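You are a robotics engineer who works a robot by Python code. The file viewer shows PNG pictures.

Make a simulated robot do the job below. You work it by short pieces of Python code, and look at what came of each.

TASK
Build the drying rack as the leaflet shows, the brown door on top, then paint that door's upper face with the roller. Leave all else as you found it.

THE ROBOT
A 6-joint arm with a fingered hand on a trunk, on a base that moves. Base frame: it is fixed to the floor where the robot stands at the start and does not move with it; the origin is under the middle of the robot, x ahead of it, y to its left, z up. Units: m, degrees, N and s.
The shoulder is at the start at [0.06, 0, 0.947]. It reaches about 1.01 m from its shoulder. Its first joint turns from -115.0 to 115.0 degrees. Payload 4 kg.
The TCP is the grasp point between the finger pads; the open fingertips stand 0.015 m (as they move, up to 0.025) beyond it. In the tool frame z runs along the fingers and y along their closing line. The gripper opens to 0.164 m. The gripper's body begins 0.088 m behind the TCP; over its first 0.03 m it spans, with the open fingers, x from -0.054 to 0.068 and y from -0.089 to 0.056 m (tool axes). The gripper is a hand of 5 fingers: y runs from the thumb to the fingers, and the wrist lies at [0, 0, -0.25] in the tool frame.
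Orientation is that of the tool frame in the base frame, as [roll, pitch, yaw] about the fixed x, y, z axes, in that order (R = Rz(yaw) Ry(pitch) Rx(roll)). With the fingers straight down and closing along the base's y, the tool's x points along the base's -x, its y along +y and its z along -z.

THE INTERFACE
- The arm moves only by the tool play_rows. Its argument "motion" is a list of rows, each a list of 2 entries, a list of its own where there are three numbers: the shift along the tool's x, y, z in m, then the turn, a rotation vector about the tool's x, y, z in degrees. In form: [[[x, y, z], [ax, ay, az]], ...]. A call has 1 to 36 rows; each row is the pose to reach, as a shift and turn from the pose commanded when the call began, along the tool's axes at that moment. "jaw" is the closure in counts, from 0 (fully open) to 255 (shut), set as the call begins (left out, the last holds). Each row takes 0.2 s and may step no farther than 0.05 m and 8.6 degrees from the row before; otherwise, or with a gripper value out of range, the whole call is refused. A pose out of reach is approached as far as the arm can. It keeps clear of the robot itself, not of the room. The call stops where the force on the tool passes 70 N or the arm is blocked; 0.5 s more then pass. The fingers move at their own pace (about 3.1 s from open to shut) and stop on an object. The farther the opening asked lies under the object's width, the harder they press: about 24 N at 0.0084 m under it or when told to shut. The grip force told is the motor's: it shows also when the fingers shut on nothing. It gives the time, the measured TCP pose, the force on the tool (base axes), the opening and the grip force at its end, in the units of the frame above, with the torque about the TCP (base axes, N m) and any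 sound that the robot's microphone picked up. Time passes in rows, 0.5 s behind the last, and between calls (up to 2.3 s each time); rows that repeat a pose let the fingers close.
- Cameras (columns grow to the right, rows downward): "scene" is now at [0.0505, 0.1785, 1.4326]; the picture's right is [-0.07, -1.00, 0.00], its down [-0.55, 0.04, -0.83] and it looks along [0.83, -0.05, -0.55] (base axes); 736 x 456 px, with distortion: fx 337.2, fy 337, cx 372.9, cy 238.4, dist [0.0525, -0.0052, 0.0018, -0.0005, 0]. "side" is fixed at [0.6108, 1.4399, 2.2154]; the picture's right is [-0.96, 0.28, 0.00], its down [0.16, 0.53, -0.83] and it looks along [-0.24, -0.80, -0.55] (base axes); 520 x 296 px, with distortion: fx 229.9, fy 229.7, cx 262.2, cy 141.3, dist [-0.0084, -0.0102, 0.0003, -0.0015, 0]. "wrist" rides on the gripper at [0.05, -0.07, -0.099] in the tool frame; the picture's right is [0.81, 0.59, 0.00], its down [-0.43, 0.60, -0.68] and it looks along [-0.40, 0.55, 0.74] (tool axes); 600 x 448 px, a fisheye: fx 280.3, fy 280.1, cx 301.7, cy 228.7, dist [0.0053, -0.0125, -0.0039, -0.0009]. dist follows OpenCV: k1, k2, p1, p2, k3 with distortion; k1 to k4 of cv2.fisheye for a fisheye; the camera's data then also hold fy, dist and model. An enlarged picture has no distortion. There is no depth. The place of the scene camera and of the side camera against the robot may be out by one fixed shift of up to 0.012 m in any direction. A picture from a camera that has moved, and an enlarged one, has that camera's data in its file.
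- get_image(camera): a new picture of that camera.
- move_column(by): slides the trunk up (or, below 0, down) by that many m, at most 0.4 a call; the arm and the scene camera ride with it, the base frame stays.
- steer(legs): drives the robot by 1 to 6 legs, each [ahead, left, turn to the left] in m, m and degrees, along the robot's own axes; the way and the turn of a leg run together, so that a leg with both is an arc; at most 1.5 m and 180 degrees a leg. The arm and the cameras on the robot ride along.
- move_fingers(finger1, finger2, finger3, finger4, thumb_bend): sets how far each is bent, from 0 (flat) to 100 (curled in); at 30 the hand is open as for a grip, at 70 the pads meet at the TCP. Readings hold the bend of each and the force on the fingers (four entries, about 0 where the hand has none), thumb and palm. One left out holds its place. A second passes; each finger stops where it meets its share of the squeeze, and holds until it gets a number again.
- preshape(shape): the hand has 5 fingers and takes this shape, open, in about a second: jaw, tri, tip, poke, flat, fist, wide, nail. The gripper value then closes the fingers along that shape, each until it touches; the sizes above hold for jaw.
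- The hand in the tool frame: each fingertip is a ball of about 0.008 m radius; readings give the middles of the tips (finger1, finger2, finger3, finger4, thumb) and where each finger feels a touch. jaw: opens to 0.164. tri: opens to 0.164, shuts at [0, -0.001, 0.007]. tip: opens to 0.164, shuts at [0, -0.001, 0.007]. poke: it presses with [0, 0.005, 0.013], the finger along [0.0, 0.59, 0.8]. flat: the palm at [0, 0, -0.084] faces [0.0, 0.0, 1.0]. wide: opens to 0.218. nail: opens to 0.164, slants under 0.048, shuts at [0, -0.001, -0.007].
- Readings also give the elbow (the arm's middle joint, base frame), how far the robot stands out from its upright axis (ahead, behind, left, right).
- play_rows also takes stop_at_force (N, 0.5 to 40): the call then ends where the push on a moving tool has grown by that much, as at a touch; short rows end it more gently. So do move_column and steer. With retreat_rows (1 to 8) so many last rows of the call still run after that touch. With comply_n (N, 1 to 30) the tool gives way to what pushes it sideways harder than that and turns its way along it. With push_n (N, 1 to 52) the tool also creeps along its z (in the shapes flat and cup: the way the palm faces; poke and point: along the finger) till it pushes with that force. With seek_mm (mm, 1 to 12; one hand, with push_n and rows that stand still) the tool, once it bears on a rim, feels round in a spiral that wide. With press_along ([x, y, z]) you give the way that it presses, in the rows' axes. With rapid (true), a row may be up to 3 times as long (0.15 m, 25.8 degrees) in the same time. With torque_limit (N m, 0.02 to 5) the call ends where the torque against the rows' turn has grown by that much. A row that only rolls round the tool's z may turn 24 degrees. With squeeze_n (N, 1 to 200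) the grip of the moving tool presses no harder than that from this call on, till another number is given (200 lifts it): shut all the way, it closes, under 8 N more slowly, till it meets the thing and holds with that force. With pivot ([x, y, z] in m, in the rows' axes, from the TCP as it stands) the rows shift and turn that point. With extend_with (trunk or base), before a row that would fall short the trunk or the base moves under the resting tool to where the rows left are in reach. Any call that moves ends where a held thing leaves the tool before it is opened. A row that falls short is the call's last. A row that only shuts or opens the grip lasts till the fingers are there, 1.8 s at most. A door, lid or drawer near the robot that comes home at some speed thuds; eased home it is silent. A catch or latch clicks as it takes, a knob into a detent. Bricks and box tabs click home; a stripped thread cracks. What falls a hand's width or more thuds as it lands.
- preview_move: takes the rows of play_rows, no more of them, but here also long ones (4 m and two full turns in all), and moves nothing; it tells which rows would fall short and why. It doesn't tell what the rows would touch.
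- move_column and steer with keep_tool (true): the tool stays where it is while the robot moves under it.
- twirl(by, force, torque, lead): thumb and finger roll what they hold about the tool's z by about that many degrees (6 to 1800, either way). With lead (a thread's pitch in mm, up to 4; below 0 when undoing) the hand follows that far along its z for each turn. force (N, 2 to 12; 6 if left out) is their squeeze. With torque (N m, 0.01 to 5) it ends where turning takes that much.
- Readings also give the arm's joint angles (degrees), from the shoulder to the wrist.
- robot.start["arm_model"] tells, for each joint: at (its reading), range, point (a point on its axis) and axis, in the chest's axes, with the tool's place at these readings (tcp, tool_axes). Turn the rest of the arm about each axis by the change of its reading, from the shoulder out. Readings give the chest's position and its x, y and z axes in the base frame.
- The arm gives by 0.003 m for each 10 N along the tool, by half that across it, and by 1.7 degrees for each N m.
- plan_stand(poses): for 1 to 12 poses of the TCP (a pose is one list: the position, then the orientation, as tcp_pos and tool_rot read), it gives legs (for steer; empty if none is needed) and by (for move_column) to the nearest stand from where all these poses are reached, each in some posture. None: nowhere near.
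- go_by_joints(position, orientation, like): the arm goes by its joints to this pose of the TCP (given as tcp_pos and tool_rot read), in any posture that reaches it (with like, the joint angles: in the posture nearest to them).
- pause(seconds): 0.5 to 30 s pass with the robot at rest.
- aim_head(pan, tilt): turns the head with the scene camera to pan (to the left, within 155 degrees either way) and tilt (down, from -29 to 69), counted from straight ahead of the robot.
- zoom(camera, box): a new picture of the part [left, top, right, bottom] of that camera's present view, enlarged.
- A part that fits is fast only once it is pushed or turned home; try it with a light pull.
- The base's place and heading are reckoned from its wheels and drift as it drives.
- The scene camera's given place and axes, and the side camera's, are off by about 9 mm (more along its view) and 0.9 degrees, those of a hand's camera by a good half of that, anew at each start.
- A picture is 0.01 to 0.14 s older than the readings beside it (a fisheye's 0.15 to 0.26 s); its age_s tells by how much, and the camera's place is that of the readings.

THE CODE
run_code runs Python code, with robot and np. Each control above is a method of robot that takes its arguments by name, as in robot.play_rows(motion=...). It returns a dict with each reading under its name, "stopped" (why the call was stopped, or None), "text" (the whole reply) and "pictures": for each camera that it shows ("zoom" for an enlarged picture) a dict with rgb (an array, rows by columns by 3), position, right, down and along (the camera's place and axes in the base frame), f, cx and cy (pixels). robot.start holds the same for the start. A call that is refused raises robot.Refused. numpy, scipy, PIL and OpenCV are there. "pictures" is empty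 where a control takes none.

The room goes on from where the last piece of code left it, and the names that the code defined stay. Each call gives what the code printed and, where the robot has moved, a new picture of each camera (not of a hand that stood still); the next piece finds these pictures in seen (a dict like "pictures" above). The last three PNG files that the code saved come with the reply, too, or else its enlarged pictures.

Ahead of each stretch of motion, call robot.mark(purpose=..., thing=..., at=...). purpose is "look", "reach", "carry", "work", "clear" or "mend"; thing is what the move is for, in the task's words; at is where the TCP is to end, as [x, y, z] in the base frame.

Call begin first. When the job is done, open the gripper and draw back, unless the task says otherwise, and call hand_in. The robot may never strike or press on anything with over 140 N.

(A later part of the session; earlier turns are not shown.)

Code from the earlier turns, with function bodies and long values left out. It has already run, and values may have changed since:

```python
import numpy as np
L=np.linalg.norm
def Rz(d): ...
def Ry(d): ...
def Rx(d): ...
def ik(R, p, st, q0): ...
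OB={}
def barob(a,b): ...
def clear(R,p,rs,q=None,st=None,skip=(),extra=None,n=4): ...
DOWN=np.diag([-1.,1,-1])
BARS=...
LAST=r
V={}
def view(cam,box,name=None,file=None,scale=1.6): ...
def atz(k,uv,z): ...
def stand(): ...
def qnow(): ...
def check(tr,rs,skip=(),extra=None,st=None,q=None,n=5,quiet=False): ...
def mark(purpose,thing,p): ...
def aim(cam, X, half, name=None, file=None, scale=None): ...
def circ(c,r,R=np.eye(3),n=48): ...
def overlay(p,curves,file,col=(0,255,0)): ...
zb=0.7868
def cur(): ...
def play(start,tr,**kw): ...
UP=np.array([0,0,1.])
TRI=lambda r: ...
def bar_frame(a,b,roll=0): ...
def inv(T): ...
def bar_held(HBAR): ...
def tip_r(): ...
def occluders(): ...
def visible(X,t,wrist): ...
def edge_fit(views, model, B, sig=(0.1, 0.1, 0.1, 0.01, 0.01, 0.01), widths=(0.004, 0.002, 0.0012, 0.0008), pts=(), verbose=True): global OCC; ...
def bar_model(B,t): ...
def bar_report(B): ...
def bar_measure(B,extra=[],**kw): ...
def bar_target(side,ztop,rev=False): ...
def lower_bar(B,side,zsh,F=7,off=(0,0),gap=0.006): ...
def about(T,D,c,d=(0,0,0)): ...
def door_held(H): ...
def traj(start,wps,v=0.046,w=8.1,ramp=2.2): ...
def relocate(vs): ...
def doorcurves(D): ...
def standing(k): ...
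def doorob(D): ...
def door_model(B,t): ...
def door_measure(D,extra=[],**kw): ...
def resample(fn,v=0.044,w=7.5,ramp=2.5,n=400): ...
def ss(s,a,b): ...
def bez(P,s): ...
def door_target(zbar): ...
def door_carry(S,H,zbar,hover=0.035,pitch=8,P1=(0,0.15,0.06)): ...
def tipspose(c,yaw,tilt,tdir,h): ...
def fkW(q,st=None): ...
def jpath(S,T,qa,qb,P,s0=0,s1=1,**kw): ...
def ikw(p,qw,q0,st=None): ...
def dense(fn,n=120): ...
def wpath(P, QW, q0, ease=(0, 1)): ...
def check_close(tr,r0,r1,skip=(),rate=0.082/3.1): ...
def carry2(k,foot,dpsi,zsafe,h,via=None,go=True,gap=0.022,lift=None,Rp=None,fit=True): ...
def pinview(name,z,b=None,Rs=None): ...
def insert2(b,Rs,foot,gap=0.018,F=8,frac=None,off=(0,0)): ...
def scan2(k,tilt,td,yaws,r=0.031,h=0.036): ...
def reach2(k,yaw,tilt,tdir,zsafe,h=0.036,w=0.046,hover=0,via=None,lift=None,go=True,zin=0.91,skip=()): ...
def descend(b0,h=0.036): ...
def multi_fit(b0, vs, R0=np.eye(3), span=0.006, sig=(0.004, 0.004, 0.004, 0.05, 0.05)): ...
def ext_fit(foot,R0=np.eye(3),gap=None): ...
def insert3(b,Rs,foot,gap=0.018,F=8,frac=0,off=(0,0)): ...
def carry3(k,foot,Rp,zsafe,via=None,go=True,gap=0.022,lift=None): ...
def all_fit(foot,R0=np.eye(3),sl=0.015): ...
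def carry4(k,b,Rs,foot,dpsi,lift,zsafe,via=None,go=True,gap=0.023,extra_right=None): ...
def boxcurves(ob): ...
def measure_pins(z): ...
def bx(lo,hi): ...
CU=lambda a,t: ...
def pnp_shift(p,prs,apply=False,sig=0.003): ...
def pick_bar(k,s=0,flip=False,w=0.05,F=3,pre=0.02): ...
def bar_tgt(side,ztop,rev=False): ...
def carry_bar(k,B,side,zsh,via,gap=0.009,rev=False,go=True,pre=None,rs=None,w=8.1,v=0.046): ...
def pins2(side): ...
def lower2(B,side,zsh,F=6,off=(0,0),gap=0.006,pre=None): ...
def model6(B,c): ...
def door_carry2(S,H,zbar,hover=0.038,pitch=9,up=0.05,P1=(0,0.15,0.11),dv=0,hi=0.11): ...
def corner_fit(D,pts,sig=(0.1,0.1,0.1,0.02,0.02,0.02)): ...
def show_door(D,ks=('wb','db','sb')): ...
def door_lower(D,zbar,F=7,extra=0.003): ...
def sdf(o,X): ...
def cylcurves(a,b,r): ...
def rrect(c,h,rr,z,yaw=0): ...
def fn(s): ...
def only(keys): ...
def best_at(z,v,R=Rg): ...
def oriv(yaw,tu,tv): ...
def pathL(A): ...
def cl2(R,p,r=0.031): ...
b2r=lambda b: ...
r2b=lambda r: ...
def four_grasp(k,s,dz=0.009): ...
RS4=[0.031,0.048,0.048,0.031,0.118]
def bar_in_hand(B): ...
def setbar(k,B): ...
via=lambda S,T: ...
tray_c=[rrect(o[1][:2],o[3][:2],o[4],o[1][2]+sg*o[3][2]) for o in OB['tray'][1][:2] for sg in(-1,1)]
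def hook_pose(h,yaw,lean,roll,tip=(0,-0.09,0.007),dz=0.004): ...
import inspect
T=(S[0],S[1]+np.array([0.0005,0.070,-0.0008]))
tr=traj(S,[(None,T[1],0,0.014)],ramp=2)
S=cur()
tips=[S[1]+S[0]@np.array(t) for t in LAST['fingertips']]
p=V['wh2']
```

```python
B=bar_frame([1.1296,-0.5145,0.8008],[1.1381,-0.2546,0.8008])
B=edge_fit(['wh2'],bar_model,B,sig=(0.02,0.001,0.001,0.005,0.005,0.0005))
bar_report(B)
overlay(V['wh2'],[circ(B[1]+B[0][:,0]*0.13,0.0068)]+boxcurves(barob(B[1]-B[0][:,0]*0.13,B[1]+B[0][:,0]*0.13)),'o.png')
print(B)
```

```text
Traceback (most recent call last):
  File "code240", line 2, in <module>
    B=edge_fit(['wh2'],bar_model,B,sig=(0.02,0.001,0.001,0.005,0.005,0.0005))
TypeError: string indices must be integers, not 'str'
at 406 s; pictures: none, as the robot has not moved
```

```python
B=bar_frame([1.1296,-0.5145,0.8008],[1.1381,-0.2546,0.8008])
cv=[circ(B[1]+B[0][:,0]*0.13,0.0068)]+boxcurves(barob(B[1]-B[0][:,0]*0.13,B[1]+B[0][:,0]*0.13))
overlay(V['wh2'],cv,'o.png')
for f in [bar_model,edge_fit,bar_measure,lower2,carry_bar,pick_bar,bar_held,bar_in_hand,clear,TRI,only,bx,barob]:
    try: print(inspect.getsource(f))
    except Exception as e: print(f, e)
print(OB['tray'],OB['roller'],OB['stick2'],RS4)
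```

```text
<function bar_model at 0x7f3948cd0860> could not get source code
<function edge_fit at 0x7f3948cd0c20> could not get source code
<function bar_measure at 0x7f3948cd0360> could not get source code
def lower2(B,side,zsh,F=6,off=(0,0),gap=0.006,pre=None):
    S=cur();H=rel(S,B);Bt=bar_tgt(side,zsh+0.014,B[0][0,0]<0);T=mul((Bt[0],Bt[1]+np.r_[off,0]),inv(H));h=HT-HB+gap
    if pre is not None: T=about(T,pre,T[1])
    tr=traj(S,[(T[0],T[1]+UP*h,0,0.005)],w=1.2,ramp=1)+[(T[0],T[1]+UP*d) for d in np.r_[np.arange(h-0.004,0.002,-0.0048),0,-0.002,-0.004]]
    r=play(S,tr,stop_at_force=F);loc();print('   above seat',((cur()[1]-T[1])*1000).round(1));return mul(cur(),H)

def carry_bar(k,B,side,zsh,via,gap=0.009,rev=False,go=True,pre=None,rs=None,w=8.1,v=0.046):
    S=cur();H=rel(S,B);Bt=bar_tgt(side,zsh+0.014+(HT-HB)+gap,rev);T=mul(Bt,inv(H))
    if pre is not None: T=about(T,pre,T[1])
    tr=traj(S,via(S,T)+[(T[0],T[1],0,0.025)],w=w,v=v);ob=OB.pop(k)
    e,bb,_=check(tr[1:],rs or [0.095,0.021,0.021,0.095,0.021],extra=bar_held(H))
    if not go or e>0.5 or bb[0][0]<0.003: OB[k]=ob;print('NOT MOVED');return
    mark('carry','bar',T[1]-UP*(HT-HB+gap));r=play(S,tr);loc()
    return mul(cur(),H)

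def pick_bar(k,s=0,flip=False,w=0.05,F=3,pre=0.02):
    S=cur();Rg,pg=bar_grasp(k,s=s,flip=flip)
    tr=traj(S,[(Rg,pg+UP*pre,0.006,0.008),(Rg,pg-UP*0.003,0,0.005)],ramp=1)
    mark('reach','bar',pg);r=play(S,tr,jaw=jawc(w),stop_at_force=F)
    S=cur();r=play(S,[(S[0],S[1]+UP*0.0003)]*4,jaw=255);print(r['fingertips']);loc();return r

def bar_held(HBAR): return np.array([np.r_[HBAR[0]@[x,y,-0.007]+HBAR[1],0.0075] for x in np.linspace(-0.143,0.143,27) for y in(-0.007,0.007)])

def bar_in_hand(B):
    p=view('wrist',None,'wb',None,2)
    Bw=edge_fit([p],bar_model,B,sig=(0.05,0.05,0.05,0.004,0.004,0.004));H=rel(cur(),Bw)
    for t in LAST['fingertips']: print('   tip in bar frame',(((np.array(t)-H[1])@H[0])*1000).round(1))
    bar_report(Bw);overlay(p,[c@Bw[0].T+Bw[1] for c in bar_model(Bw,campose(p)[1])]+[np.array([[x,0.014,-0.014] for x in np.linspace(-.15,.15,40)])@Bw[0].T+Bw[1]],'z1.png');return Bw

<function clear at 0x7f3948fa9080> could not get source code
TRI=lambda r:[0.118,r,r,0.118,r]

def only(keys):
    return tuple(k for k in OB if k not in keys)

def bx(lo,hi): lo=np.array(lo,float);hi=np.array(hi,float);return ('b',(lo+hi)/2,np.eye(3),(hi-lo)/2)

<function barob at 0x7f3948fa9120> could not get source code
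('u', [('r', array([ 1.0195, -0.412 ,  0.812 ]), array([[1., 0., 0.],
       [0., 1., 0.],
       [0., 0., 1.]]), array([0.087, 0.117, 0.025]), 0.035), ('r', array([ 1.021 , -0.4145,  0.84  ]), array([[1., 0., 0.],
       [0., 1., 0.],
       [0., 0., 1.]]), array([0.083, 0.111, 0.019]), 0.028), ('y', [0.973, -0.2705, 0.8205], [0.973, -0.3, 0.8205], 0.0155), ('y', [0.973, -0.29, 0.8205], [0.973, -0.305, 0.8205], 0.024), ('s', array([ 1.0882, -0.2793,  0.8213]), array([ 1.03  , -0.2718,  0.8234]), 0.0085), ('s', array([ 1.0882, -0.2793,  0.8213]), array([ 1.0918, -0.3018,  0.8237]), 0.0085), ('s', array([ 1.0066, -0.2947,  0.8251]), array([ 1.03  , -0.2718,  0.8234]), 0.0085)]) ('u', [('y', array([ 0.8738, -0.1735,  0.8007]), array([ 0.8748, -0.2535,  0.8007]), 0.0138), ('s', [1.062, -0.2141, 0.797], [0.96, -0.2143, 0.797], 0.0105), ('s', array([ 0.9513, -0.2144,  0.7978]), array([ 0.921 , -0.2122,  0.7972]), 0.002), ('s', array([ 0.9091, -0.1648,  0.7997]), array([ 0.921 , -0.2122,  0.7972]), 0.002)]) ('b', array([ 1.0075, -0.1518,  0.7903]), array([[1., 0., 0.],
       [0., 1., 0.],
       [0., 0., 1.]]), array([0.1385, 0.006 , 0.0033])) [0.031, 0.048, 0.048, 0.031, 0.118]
at 406 s; pictures: o.png
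```

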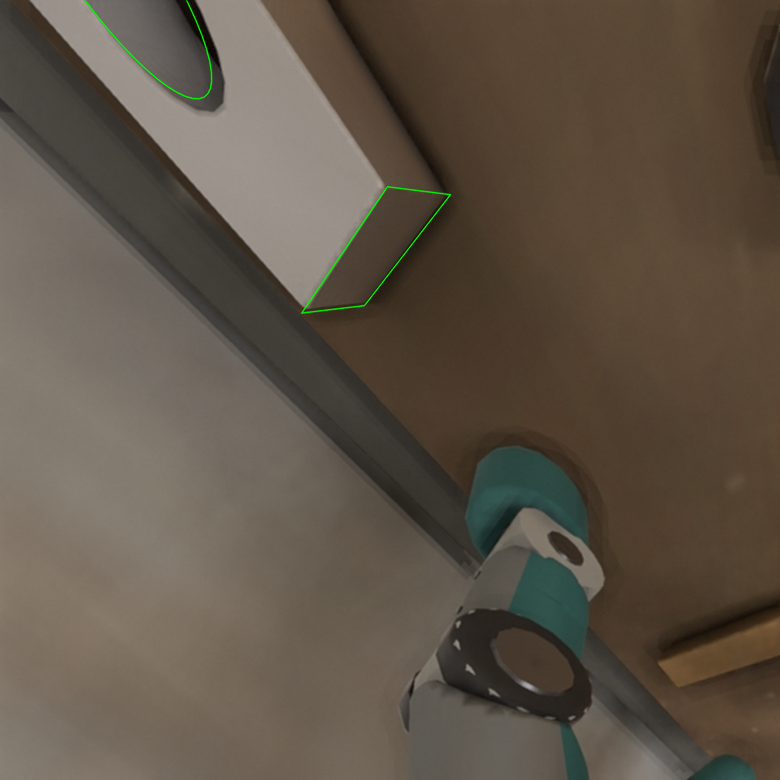

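```python
setbar('b3',B)
hole=np.array([1.1378,-0.2541,0.8008])
S=cur();q0=qnow();st=stand()
rs=[0.021,0.049,0.049,0.021,0.094]
for lean in (7,12,15,18):
  for yaw in (12,):
    for h in (hole,np.array([1.138,-0.215,0.8008]),np.array([1.0905,-0.2005,0.8008])):
        T=hook_pose(h,yaw,lean,13,tip=(0,-0.102,0.001),dz=0.006)
        q,e=ik(T[0],T[1],st,q0)
        print(lean,yaw,h,e.round(3) if hasattr(e,'round') else e,np.round(q),clear(T[0],T[1],rs[:4]+[0.102],q,st,skip=('b3',))[:5], (T[1]+T[0]@[0.02,-0.007,0.007]).round(4))
```

```text
7 12 [ 1.1378 -0.2541  0.8008] 0.0 [   4.   74.   40.   13.   56. -113.] [(0.0067, 'stick2', 't1'), (0.0117, 'bench', 't1'), (0.024, 'sill', 'body'), (0.027, 'roller', 'f1')] [ 1.0977 -0.1655  0.8078]
7 12 [ 1.138  -0.215   0.8008] 0.0 [   1.   74.   41.   12.   55. -110.] [(0.0117, 'bench', 't1'), (0.0142, 'stick2', 'f1'), (0.0238, 'sill', 'body'), (0.0298, 'wall', 'f4')] [ 1.0979 -0.1264  0.8078]
7 12 [ 1.0905 -0.2005  0.8008] 0.0 [   0.   63.   62.   14.   45. -112.] [(0.0117, 'bench', 't1'), (0.0143, 'roller', 't5'), (0.0237, 'stick2', 'f1'), (0.0616, 'tray', 'f5')] [ 1.0504 -0.1119  0.8078]
12 12 [ 1.1378 -0.2541  0.8008] 0.0 [   6.   76.   36.   18.   61. -117.] [(0.012, 'bench', 't5'), (0.0146, 'stick2', 't1'), (0.0201, 'sill', 'body'), (0.0292, 'roller', 'f1')] [ 1.0961 -0.1667  0.8158]
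12 12 [ 1.138  -0.215   0.8008] 0.0 [   3.   75.   38.   18.   59. -114.] [(0.012, 'bench', 't5'), (0.0199, 'sill', 'body'), (0.0202, 'stick2', 't1'), (0.0304, 'wall', 'f4')] [ 1.0963 -0.1276  0.8158]
12 12 [ 1.0905 -0.2005  0.8008] 0.0 [   2.   63.   61.   20.   48. -118.] [(0.012, 'bench', 't5'), (0.0143, 'roller', 't5'), (0.0276, 'stick2', 'f1'), (0.0601, 'tray', 'f5')] [ 1.0488 -0.1131  0.8158]
15 12 [ 1.1378 -0.2541  0.8008] 0.0 [   7.   77.   34.   21.   64. -119.] [(0.012, 'bench', 't5'), (0.0178, 'sill', 'body'), (0.0194, 'stick2', 't1'), (0.0299, 'tray', 'cam')] [ 1.0952 -0.1678  0.8206]
15 12 [ 1.138  -0.215   0.8008] 0.0 [   4.   76.   36.   21.   62. -117.] [(0.012, 'bench', 't5'), (0.0176, 'sill', 'body'), (0.0234, 'stick2', 't1'), (0.0307, 'wall', 'f4')] [ 1.0954 -0.1287  0.8206]
15 12 [ 1.0905 -0.2005  0.8008] 0.0 [   3.   63.   60.   23.   51. -121.] [(0.012, 'bench', 't5'), (0.0143, 'roller', 't5'), (0.0302, 'stick2', 'f1'), (0.0591, 'tray', 'f5')] [ 1.0479 -0.1142  0.8206]
18 12 [ 1.1378 -0.2541  0.8008] 0.0 [   8.   79.   30.   23.   67. -120.] [(0.012, 'bench', 't5'), (0.0151, 'sill', 'arm'), (0.0244, 'stick2', 't1'), (0.0268, 'tray', 'cam')] [ 1.0944 -0.1691  0.8253]
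18 12 [ 1.138  -0.215   0.8008] 0.0 [   5.   77.   34.   23.   65. -118.] [(0.012, 'bench', 't5'), (0.0153, 'sill', 'body'), (0.0269, 'stick2', 't1'), (0.0309, 'wall', 'f4')] [ 1.0946 -0.13    0.8253]
18 12 [ 1.0905 -0.2005  0.8008] 0.0 [   4.   64.   58.   26.   54. -123.] [(0.012, 'bench', 't5'), (0.0143, 'roller', 't5'), (0.0331, 'stick2', 'f1'), (0.0582, 'tray', 'f5')] [ 1.0471 -0.1155  0.8253]
at 406 s; pictures: none, as the robot has not moved
```

```python
S=cur()
T=hook_pose(hole+[-0.0035,0.001,0],12,14,13,tip=(-0.0005,-0.0935,0.006),dz=0.006)
tr=traj(S,[(None,S[1]+[0,-0.004,0.014],0.008,0.02),(T[0],T[1]+UP*0.012,0.004,0.025),(T[0],T[1]+UP*0.006,0,0.008)],w=4)
check(tr,rs,skip=())
mark('mend','last bar',T[1])
r=play(S,tr)
def tipsW():
    S=cur();return np.array([S[1]+S[0]@np.array(t) for t in LAST['fingertips']])
print(tipsW()[4]-hole,LAST['fingertips'][4])
p=view('wrist',[60,0,280,160],'wh1','wh1.png',1)
overlay(p,[circ(hole,0.0072)],'wh1.png')
```

```text
8 rows; ik err 0.0 qmin [   1.   72.   36.   11.   55. -119.] qmax [   8.   75.   41.   20.   63. -109.] dq 4.0 
   [(0.0039, 'b3', 't5', 7), (0.0135, 'bench', 't5', 0), (0.0187, 'sill', 'body', 4), (0.0218, 'stick2', 'f1', 0), (0.0289, 'wall', 'f4', 0)]
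t 408.0 stop None p [ 1.1083 -0.1684  0.8405] F [-0.5 -0.6 -0.4] M [-0.04  0.04 -0.02] w 0.0742 gf 0.0 bend [64.0, 50.0, 50.0, 64.0, 31.0] ff [0.0, 0.0, 0.0, 0.0, 0.0, 0.0] q [   7.7   74.3   36.8   19.8   63.1 -119.6] chest z 1.131
   read-pred [-2.9 -1.2  0. ] [0.08 0.23 0.2 ]
   off target [-1.  -0.7  0. ]
[-0.0046 -0.0007  0.0117] [0.0, -0.0945, 0.0059]
at 408 s; pictures: scene, wrist, side, wh1.png
```

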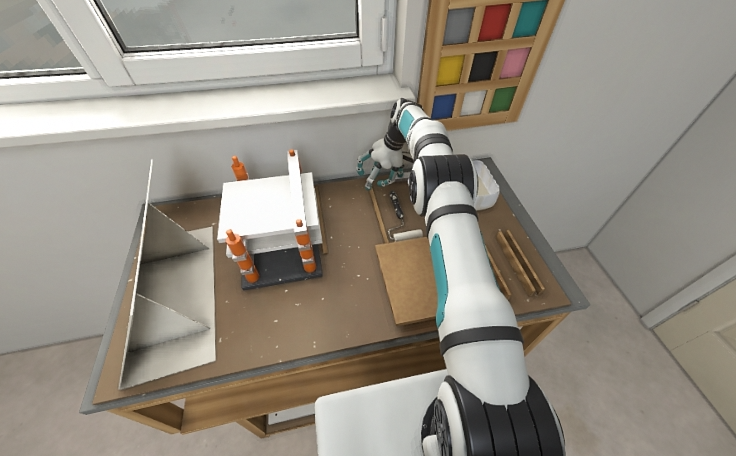

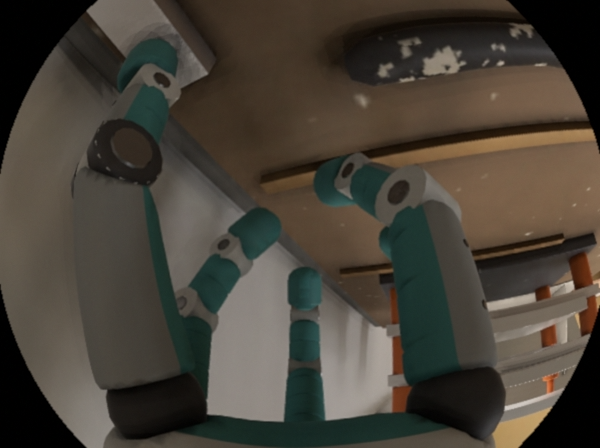

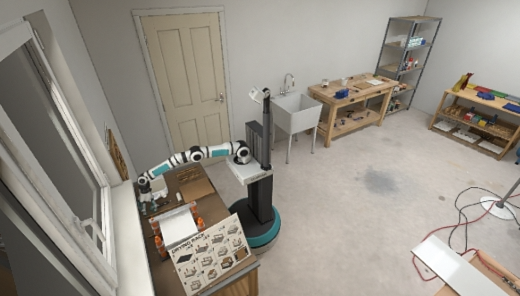

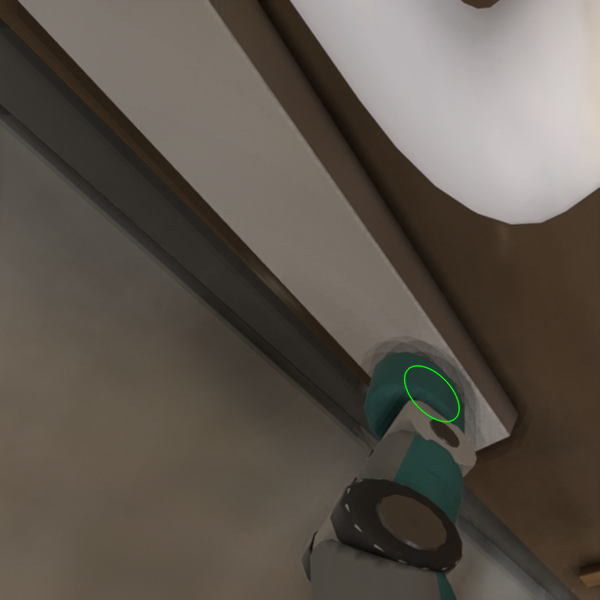

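```python
S=cur()
tr=traj(S,[(None,S[1]+[0.0005,0.002,-0.0085],0.001,0.004),(None,S[1]+[0.0005,0.012,-0.0135],0,0.004)],ramp=1)
mark('mend','last bar',tr[-1][1])
r=play(S,tr,stop_at_force=7)
print(tipsW()[4]-hole,LAST['fingertips'][4])
p=view('wrist',[60,0,280,160],'wh1','wh1.png',1)
overlay(p,[circ(hole,0.0072)]+boxcurves(OB['b3']),'wh1.png')
```

```text
t 409.9 stop None p [ 1.1093 -0.1564  0.8275] F [ 0.7 -0.3  2.4] M [-0.26 -0.08  0.01] w 0.0742 gf 2.2 bend [64.0, 50.0, 50.0, 64.0, 32.0] ff [0.0, 0.0, 0.0, 0.1, 5.3, 0.0] q [   6.7   75.8   35.6   19.6   62.2 -118.7] chest z 1.131
   read-pred [ 1.3 -0.3  1.3] [-0.23  0.08  0.15]
   >> ['touch: [-, -, -, -, [0.0003, -0.0915, 0.0045]]']
   off target [ 0.6 -0.1  0.5]
[-0.0038  0.0113 -0.0002] [0.0001, -0.094, 0.005]
at 410 s; pictures: scene, wrist, side, wh1.png
```

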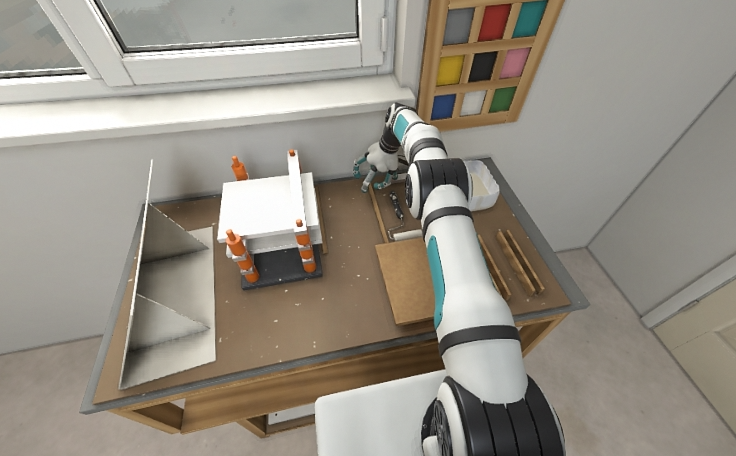

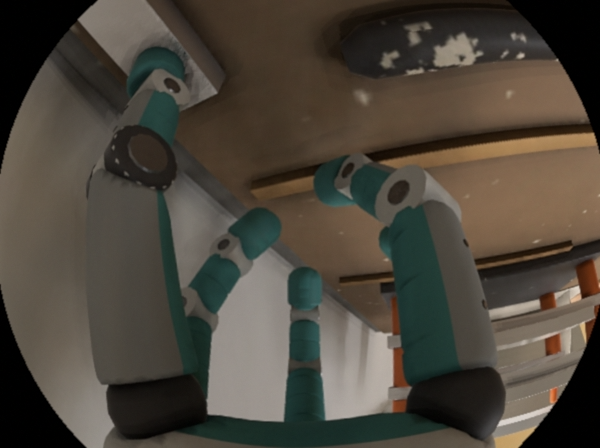

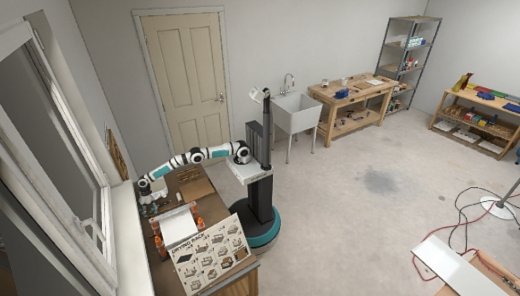

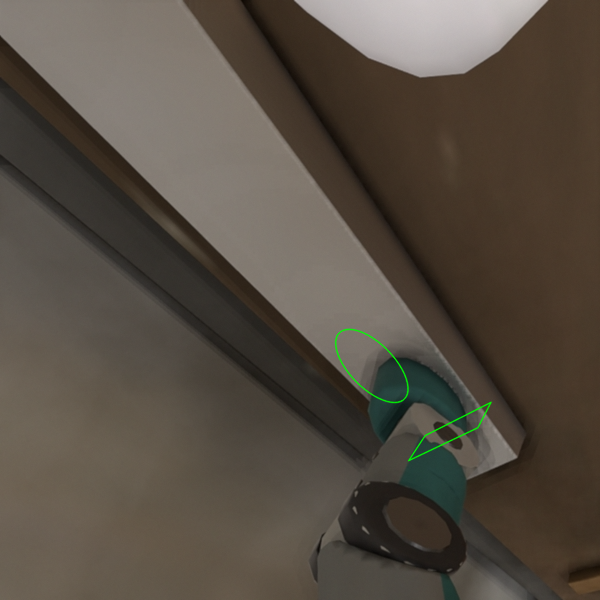

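```python
print(OB['bench'])
aim('scene',np.array([1.17,-0.62,zb]),0.10,'t1','t1.png')
aim('scene',np.array([1.17,-0.05,zb]),0.10,'t2','t2.png')
print(atz('wh2',(480,548),zb),atz('wh2',(600,640),zb),atz('wh2',(590,700),zb))
```

```text
('u', [('b', array([ 0.887 , -0.0094,  0.7785]), array([[1., 0., 0.],
       [0., 1., 0.],
       [0., 0., 1.]]), array([0.298 , 0.5594, 0.0085])), ('b', array([ 0.8865, -0.02  ,  0.768 ]), array([[1., 0., 0.],
       [0., 1., 0.],
       [0., 0., 1.]]), array([0.3065, 0.6   , 0.011 ]))])
[ 1.178  -0.1991  0.7869] [ 1.1675 -0.1634  0.7869] [ 1.1957 -0.1432  0.7869]
at 410 s; pictures: t1.png, t2.png
```

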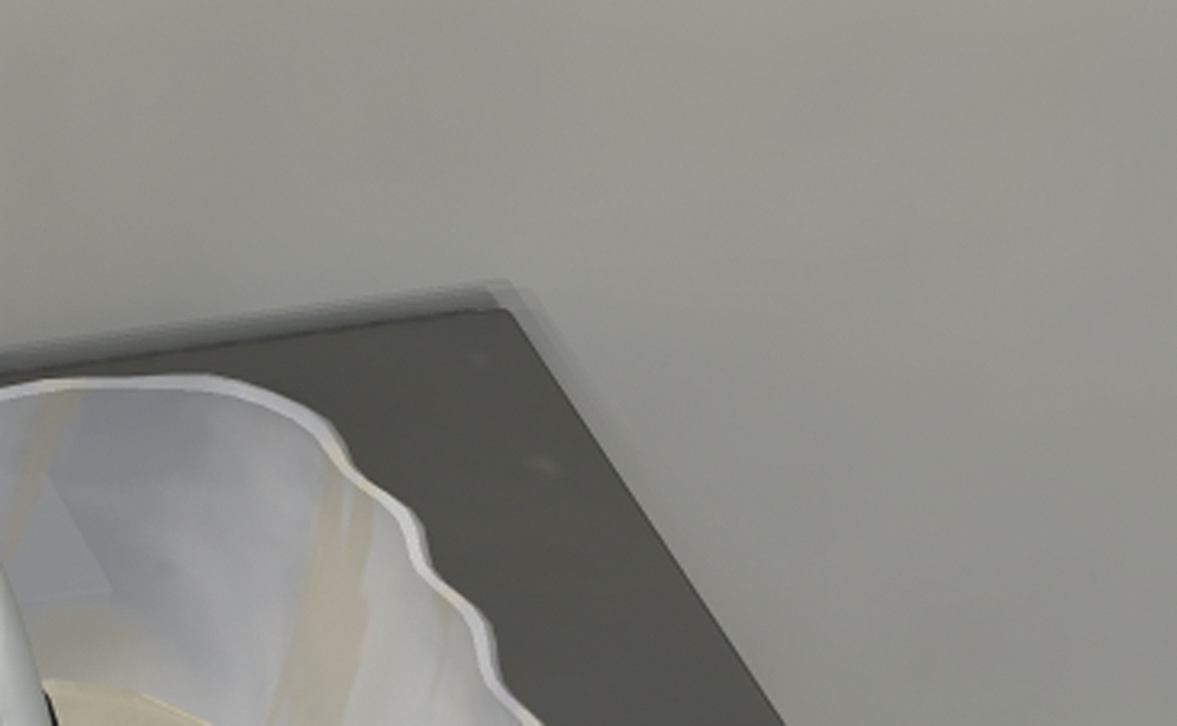

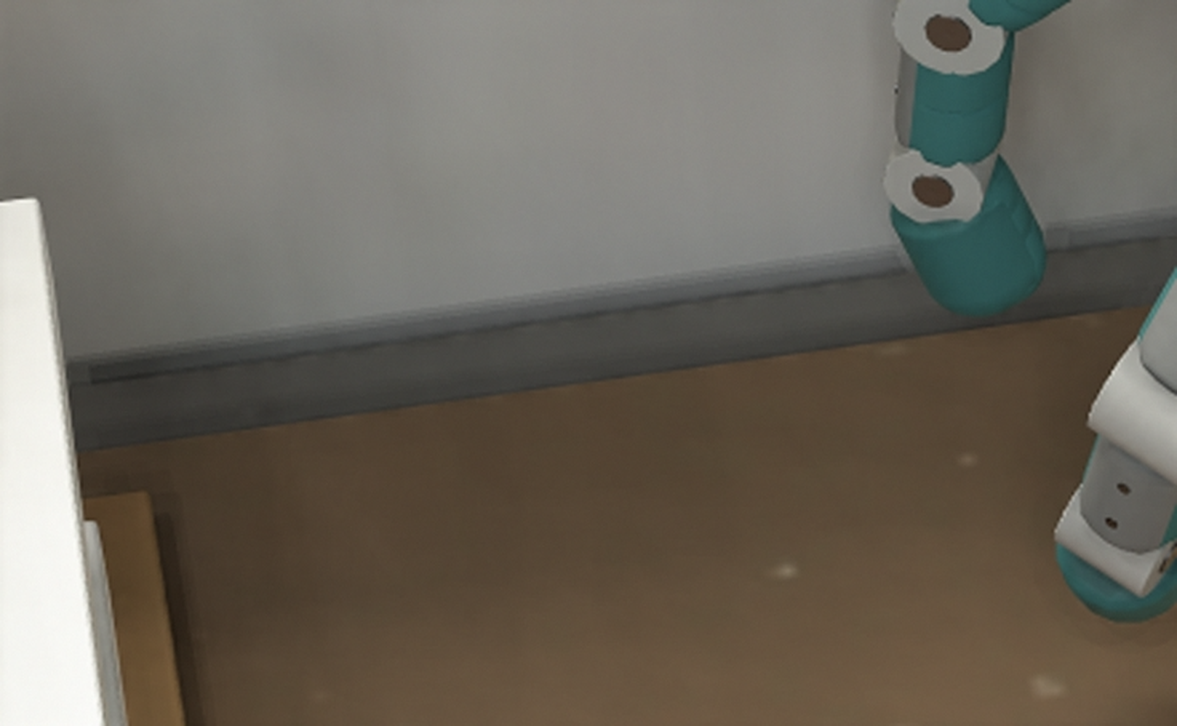

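```python
S=cur()
tr=traj(S,[(None,S[1]+[0.0,0.040,-0.0005],0.012,0.009),(None,S[1]+[-0.034,0.045,-0.0005],0,0.009)],ramp=1.5)
check(tr,rs,skip=('b3',))
mark('work','last bar',tr[-1][1])
r=play(S,tr,stop_at_force=9)
print(tipsW()[4],LAST['fingertips'][4])
p=view('wrist',[0,0,330,200],'wh1','wh1.png',1.3)
overlay(p,[circ(hole,0.0072)]+tray_c() if False else [circ(hole,0.0072)],'wh1.png')
```

```text
10 rows; ik err 0.0 qmin [   3.   66.   36.   20.   52. -119.] qmax [   6.   76.   55.   22.   62. -116.] dq 5.0 
   [(0.0044, 'bench', 't5', 5), (0.0118, 'stick2', 't1', 1), (0.021, 'sill', 'arm', 0), (0.0223, 'roller', 't5', 9), (0.031, 'tray', 'cam', 0)]
t 413.8 stop None p [ 1.0751 -0.1114  0.8279] F [-0.1  0.   1.9] M [-0.18 -0.01  0.01] w 0.0742 gf 1.8 bend [64.0, 50.0, 50.0, 64.0, 30.0] ff [0.0, 0.0, 0.1, 0.0, 3.7, 0.0] q [   3.4   65.3   55.7   21.6   52.2 -119.5] chest z 1.1311
   read-pred [-0.2  0.5  2. ] [0.07 0.1  0.04]
   >> ['touch: [-, -, -, -, [0.0011, -0.0913, 0.0056]]']
   off target [-0.1 -0.1  1. ]
[ 1.1004 -0.1967  0.7991] [-0.0002, -0.0935, 0.0072]
at 414 s; pictures: scene, wrist, side, wh1.png
```

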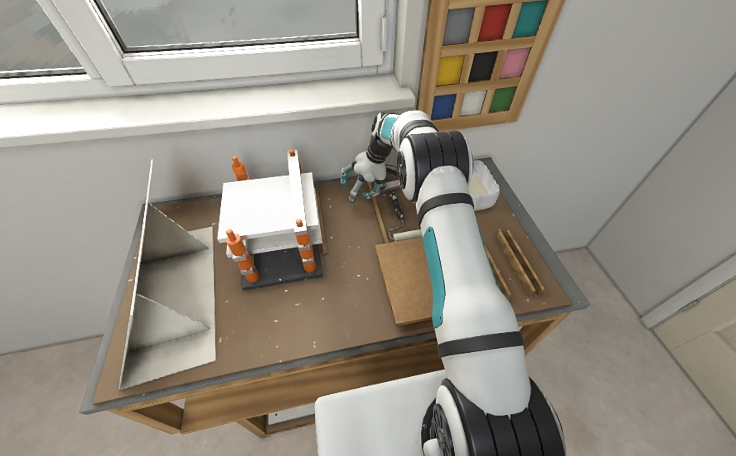

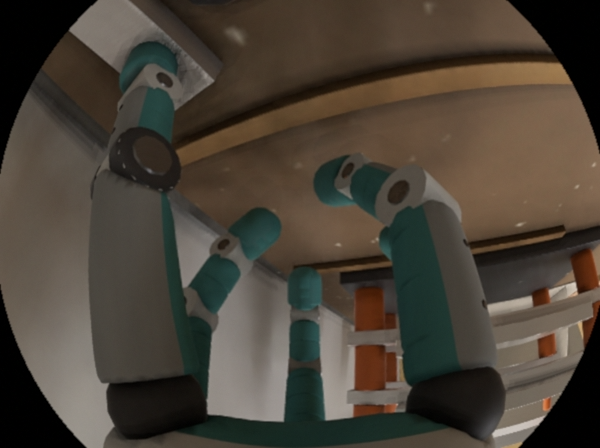

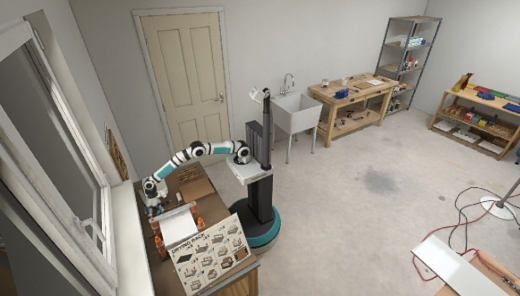

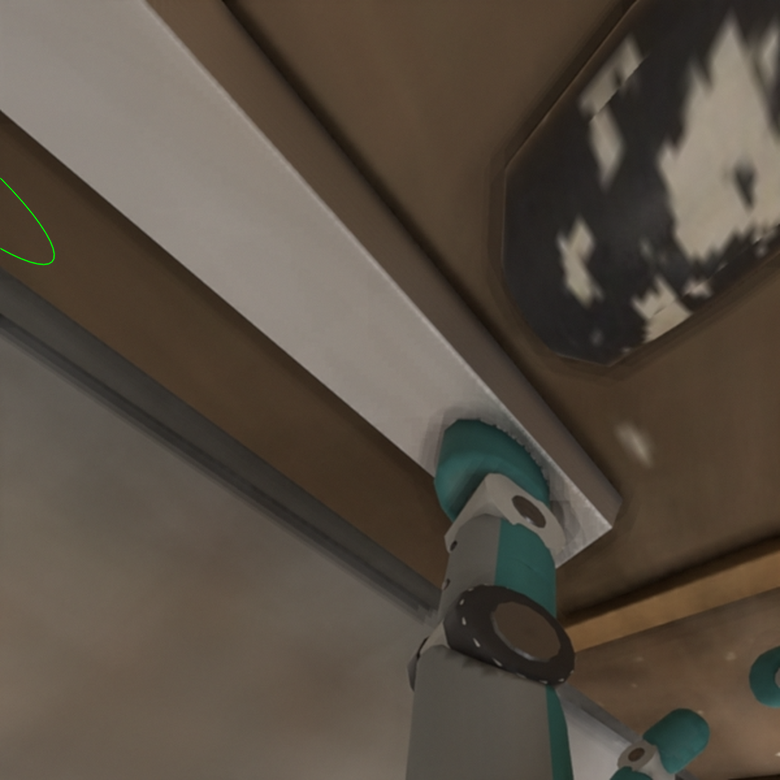

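```python
pts=[atz('wh1',uv,0.8008) for uv in [(146,0),(610,527),(0,110),(436,478),(557,566)]]
print(np.round(pts,4))
d=pts[1]-pts[0];print(np.degrees(np.arctan2(-d[0],d[1])))
d=pts[3]-pts[2];print(np.degrees(np.arctan2(-d[0],d[1])))
print('butt',atz('wh1',(503,230),0.797),atz('wh1',(560,350),0.797))
print('stick',atz('wh1',(600,612),zb),atz('wh1',(770,545),zb))
p=view('wrist',[0,0,200,100],'wh3','wh3.png',1.3)
aim('scene',np.array([1.11,-0.26,zb]),0.10,'t2','t2.png')
```

```text
[[ 1.0922 -0.2462  0.8008]
 [ 1.0835 -0.1803  0.8008]
 [ 1.121  -0.252   0.8008]
 [ 1.114  -0.2044  0.8008]
 [ 1.1057 -0.1771  0.8008]]
7.477905633070629
8.332269208914203
butt [ 1.0702 -0.2208  0.797 ] [ 1.0722 -0.2081  0.797 ]
stick [ 1.118  -0.1506  0.7869] [ 1.0497 -0.1525  0.7869]
at 414 s; pictures: wh3.png, t2.png
```

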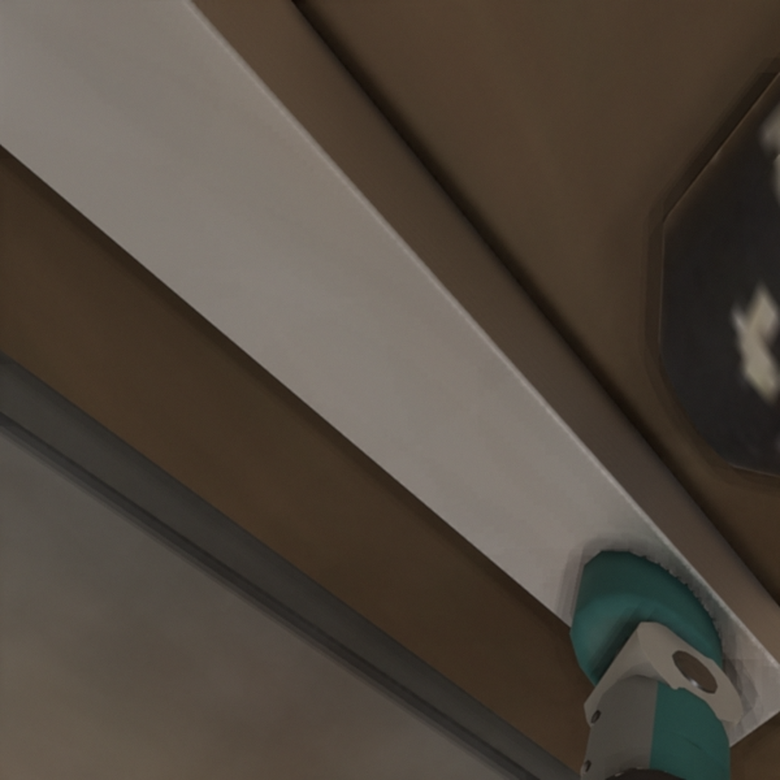

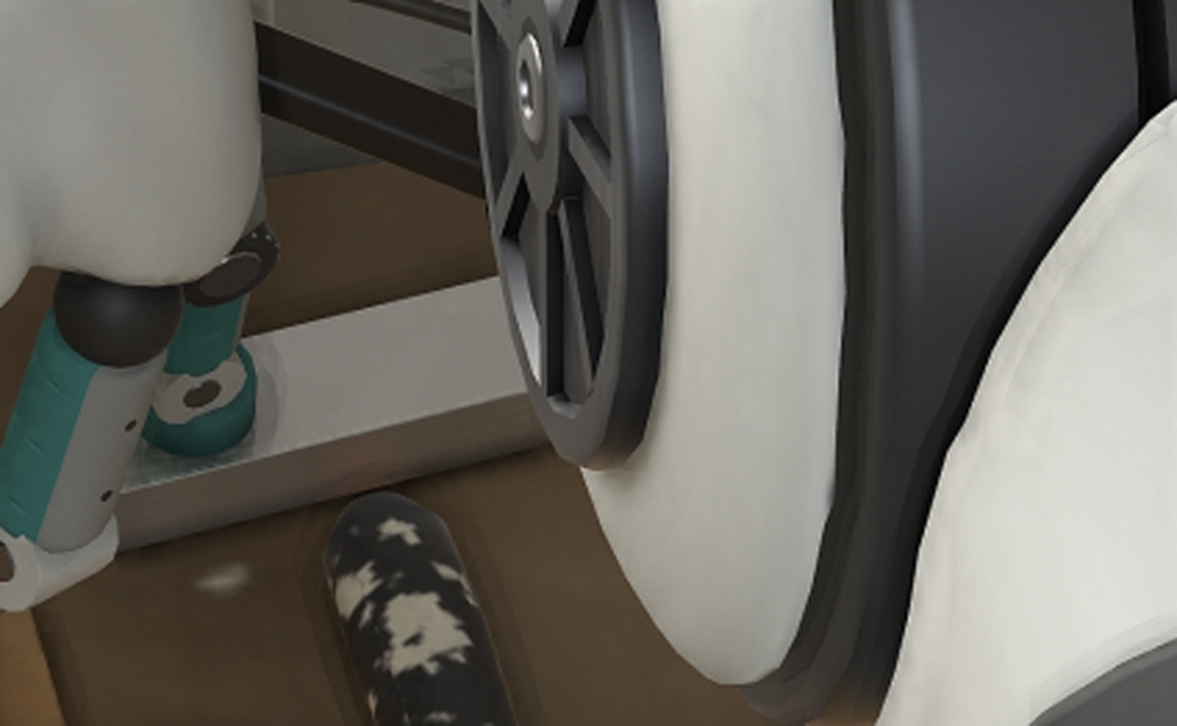

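```python
def b3at(h,hd):
    h=np.r_[h,0.8008];x=np.array([-np.sin(np.radians(hd)),np.cos(np.radians(hd)),0]);return h-x*0.26,h
def pinch_pose(a,b,back,roll,lean=0,dz=0.0105):
    x=(b-a)/L(b-a);hd=np.degrees(np.arctan2(-x[0],x[1]));R=Rz(hd)@Ry(-roll)@Rx(lean)@DOWN
    c=b-x*back+UP*(dz-0.014);return R,c-R@[0,-0.007,0.007]
q0=qnow();st=stand()
for h,hd in [((1.0998,-0.198),8),((1.095,-0.196),10.5),((1.091,-0.196),13)]:
    a,b=b3at(h,hd)
    for back in (0.0,0.04):
      for roll in (0,2,4):
        T=pinch_pose(a,b,back,roll);q,e=ik(T[0],T[1],st,q0)
        print(h,back,roll,T[1].round(4),np.round(q),clear(T[0],T[1],[0.031,0.049,0.049,0.031,0.118],q,st,skip=('b3','bench'),n=4))
```

```text
(1.0998, -0.198) 0.0 0 [ 1.0988 -0.1911  0.8043] [   4.   90.   12.   -0.   77. -102.] [(-0.0098, 'roller', 't1'), (-0.0056, 'stick2', 't2'), (0.0009, 'sill', 'body'), (0.0048, 'tray', 'f5')]
(1.0998, -0.198) 0.0 2 [ 1.0986 -0.1911  0.8043] [   4.   90.   12.    0.   76. -102.] [(-0.0108, 'roller', 't1'), (-0.0066, 'stick2', 't2'), (0.0038, 'tray', 'f5'), (0.0059, 'sill', 'arm')]
(1.0998, -0.198) 0.0 4 [ 1.0983 -0.1911  0.8043] [   4.   82.   27.    1.   68. -102.] [(-0.0118, 'roller', 't1'), (-0.0076, 'stick2', 't2'), (0.0027, 'tray', 'f5'), (0.0123, 'sill', 'arm')]
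(1.0998, -0.198) 0.04 0 [ 1.1044 -0.2307  0.8043] [   7.   90.   12.   -0.   76. -105.] [(-0.0038, 'sill', 'body'), (0.0017, 'roller', 't2'), (0.0023, 'tray', 'f5'), (0.0157, 'stick2', 'f3')]
(1.0998, -0.198) 0.04 2 [ 1.1042 -0.2307  0.8043] [   7.   90.   12.    1.   75. -105.] [(0.0008, 'tray', 'f5'), (0.0018, 'roller', 't2'), (0.003, 'sill', 'body'), (0.0166, 'stick2', 'f3')]
(1.0998, -0.198) 0.04 4 [ 1.1039 -0.2307  0.8043] [   7.   90.   12.    1.   74. -105.] [(-0.0006, 'tray', 'f5'), (0.0019, 'roller', 't2'), (0.0086, 'sill', 'arm'), (0.0175, 'stick2', 'f3')]
(1.095, -0.196) 0.0 0 [ 1.0937 -0.1891  0.8043] [   4.   90.   12.   -0.   78. -104.] [(-0.0102, 'roller', 't1'), (-0.0056, 'stick2', 't2'), (0.0048, 'tray', 'f5'), (0.0054, 'sill', 'body')]
(1.095, -0.196) 0.0 2 [ 1.0935 -0.1892  0.8043] [   4.   84.   22.    1.   72. -104.] [(-0.0106, 'roller', 't1'), (-0.0066, 'stick2', 't2'), (0.0037, 'tray', 'f5'), (0.0086, 'sill', 'arm')]
(1.095, -0.196) 0.0 4 [ 1.0932 -0.1892  0.8043] [   4.   79.   32.    1.   65. -105.] [(-0.0115, 'roller', 't1'), (-0.0076, 'stick2', 't2'), (0.0027, 'tray', 'f5'), (0.0172, 'sill', 'arm')]
(1.095, -0.196) 0.04 0 [ 1.101  -0.2284  0.8043] [   7.   90.   12.   -0.   76. -107.] [(-0.001, 'sill', 'body'), (0.0009, 'roller', 't2'), (0.0033, 'tray', 'f5'), (0.0133, 'stick2', 'f3')]
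(1.095, -0.196) 0.04 2 [ 1.1008 -0.2285  0.8043] [   7.   90.   12.    1.   75. -107.] [(0.001, 'roller', 't2'), (0.0019, 'tray', 'f5'), (0.0059, 'sill', 'body'), (0.0142, 'stick2', 'f3')]
(1.095, -0.196) 0.04 4 [ 1.1005 -0.2285  0.8043] [   7.   88.   16.    1.   73. -108.] [(0.0005, 'tray', 'f5'), (0.0011, 'roller', 't2'), (0.0089, 'sill', 'arm'), (0.0152, 'stick2', 'f3')]
(1.091, -0.196) 0.0 0 [ 1.0894 -0.1892  0.8043] [   4.   90.   12.   -0.   78. -107.] [(-0.0114, 'roller', 't1'), (-0.0056, 'stick2', 't2'), (0.0051, 'tray', 'f5'), (0.0058, 'sill', 'arm')]
(1.091, -0.196) 0.0 2 [ 1.0892 -0.1892  0.8043] [   4.   81.   27.    1.   69. -107.] [(-0.0119, 'roller', 't1'), (-0.0066, 'stick2', 't2'), (0.0041, 'tray', 'f5'), (0.0128, 'sill', 'arm')]
(1.091, -0.196) 0.0 4 [ 1.0889 -0.1893  0.8043] [   4.   77.   35.    1.   64. -108.] [(-0.0127, 'roller', 't1'), (-0.0076, 'stick2', 't2'), (0.003, 'tray', 'f5'), (0.0213, 'sill', 'arm')]
(1.091, -0.196) 0.04 0 [ 1.0984 -0.2282  0.8043] [   7.   90.   12.   -0.   77. -109.] [(-0.0007, 'roller', 't2'), (0.0013, 'sill', 'body'), (0.0018, 'tray', 'f1'), (0.0123, 'stick2', 'f3')]
(1.091, -0.196) 0.04 2 [ 1.0982 -0.2282  0.8043] [   7.   90.   12.    1.   76. -110.] [(-0.0006, 'roller', 't2'), (0.0006, 'tray', 'f1'), (0.0082, 'sill', 'body'), (0.0133, 'stick2', 'f3')]
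(1.091, -0.196) 0.04 4 [ 1.0979 -0.2283  0.8043] [   7.   84.   22.    1.   70. -110.] [(-0.0005, 'roller', 't2'), (-0.0003, 'tray', 'f1'), (0.0112, 'sill', 'arm'), (0.0144, 'stick2', 'f3')]
at 414 s; pictures: none, as the robot has not moved
```

```python
S=cur()
tr=traj(S,[(None,S[1]+[-0.0045,0.0135,0],0,0.006),(None,S[1]+[-0.0045,0.0135,0.014],0,0.006)],ramp=1)
mark('work','last bar',tr[-1][1])
r=play(S,tr)
print(tipsW()[4],LAST['fingertips'][4])
p=view('wrist',[0,0,330,200],'wh1','wh1.png',1.3)
aim('scene',np.array([1.10,-0.20,zb]),0.07,'t2','t2.png')
```

```text
t 415.9 stop None p [ 1.0702 -0.0982  0.8416] F [ 0.9  0.7 -0.1] M [-0.06  0.07 -0.01] w 0.0773 gf 0.1 bend [64.0, 50.0, 50.0, 64.0, 30.0] ff [0.2, 0.0, 0.0, 0.1, 0.0, 0.0] q [   2.4   62.9   58.3   21.6   51.8 -118.5] chest z 1.131
   read-pred [-1.1 -0.5 -0.4] [0.11 0.19 0.05]
   off target [-0.4 -0.4 -0.3]
[ 1.0956 -0.1885  0.8152] [0.0002, -0.0976, 0.0035]
at 416 s; pictures: scene, wrist, side, wh1.png, t2.png
```

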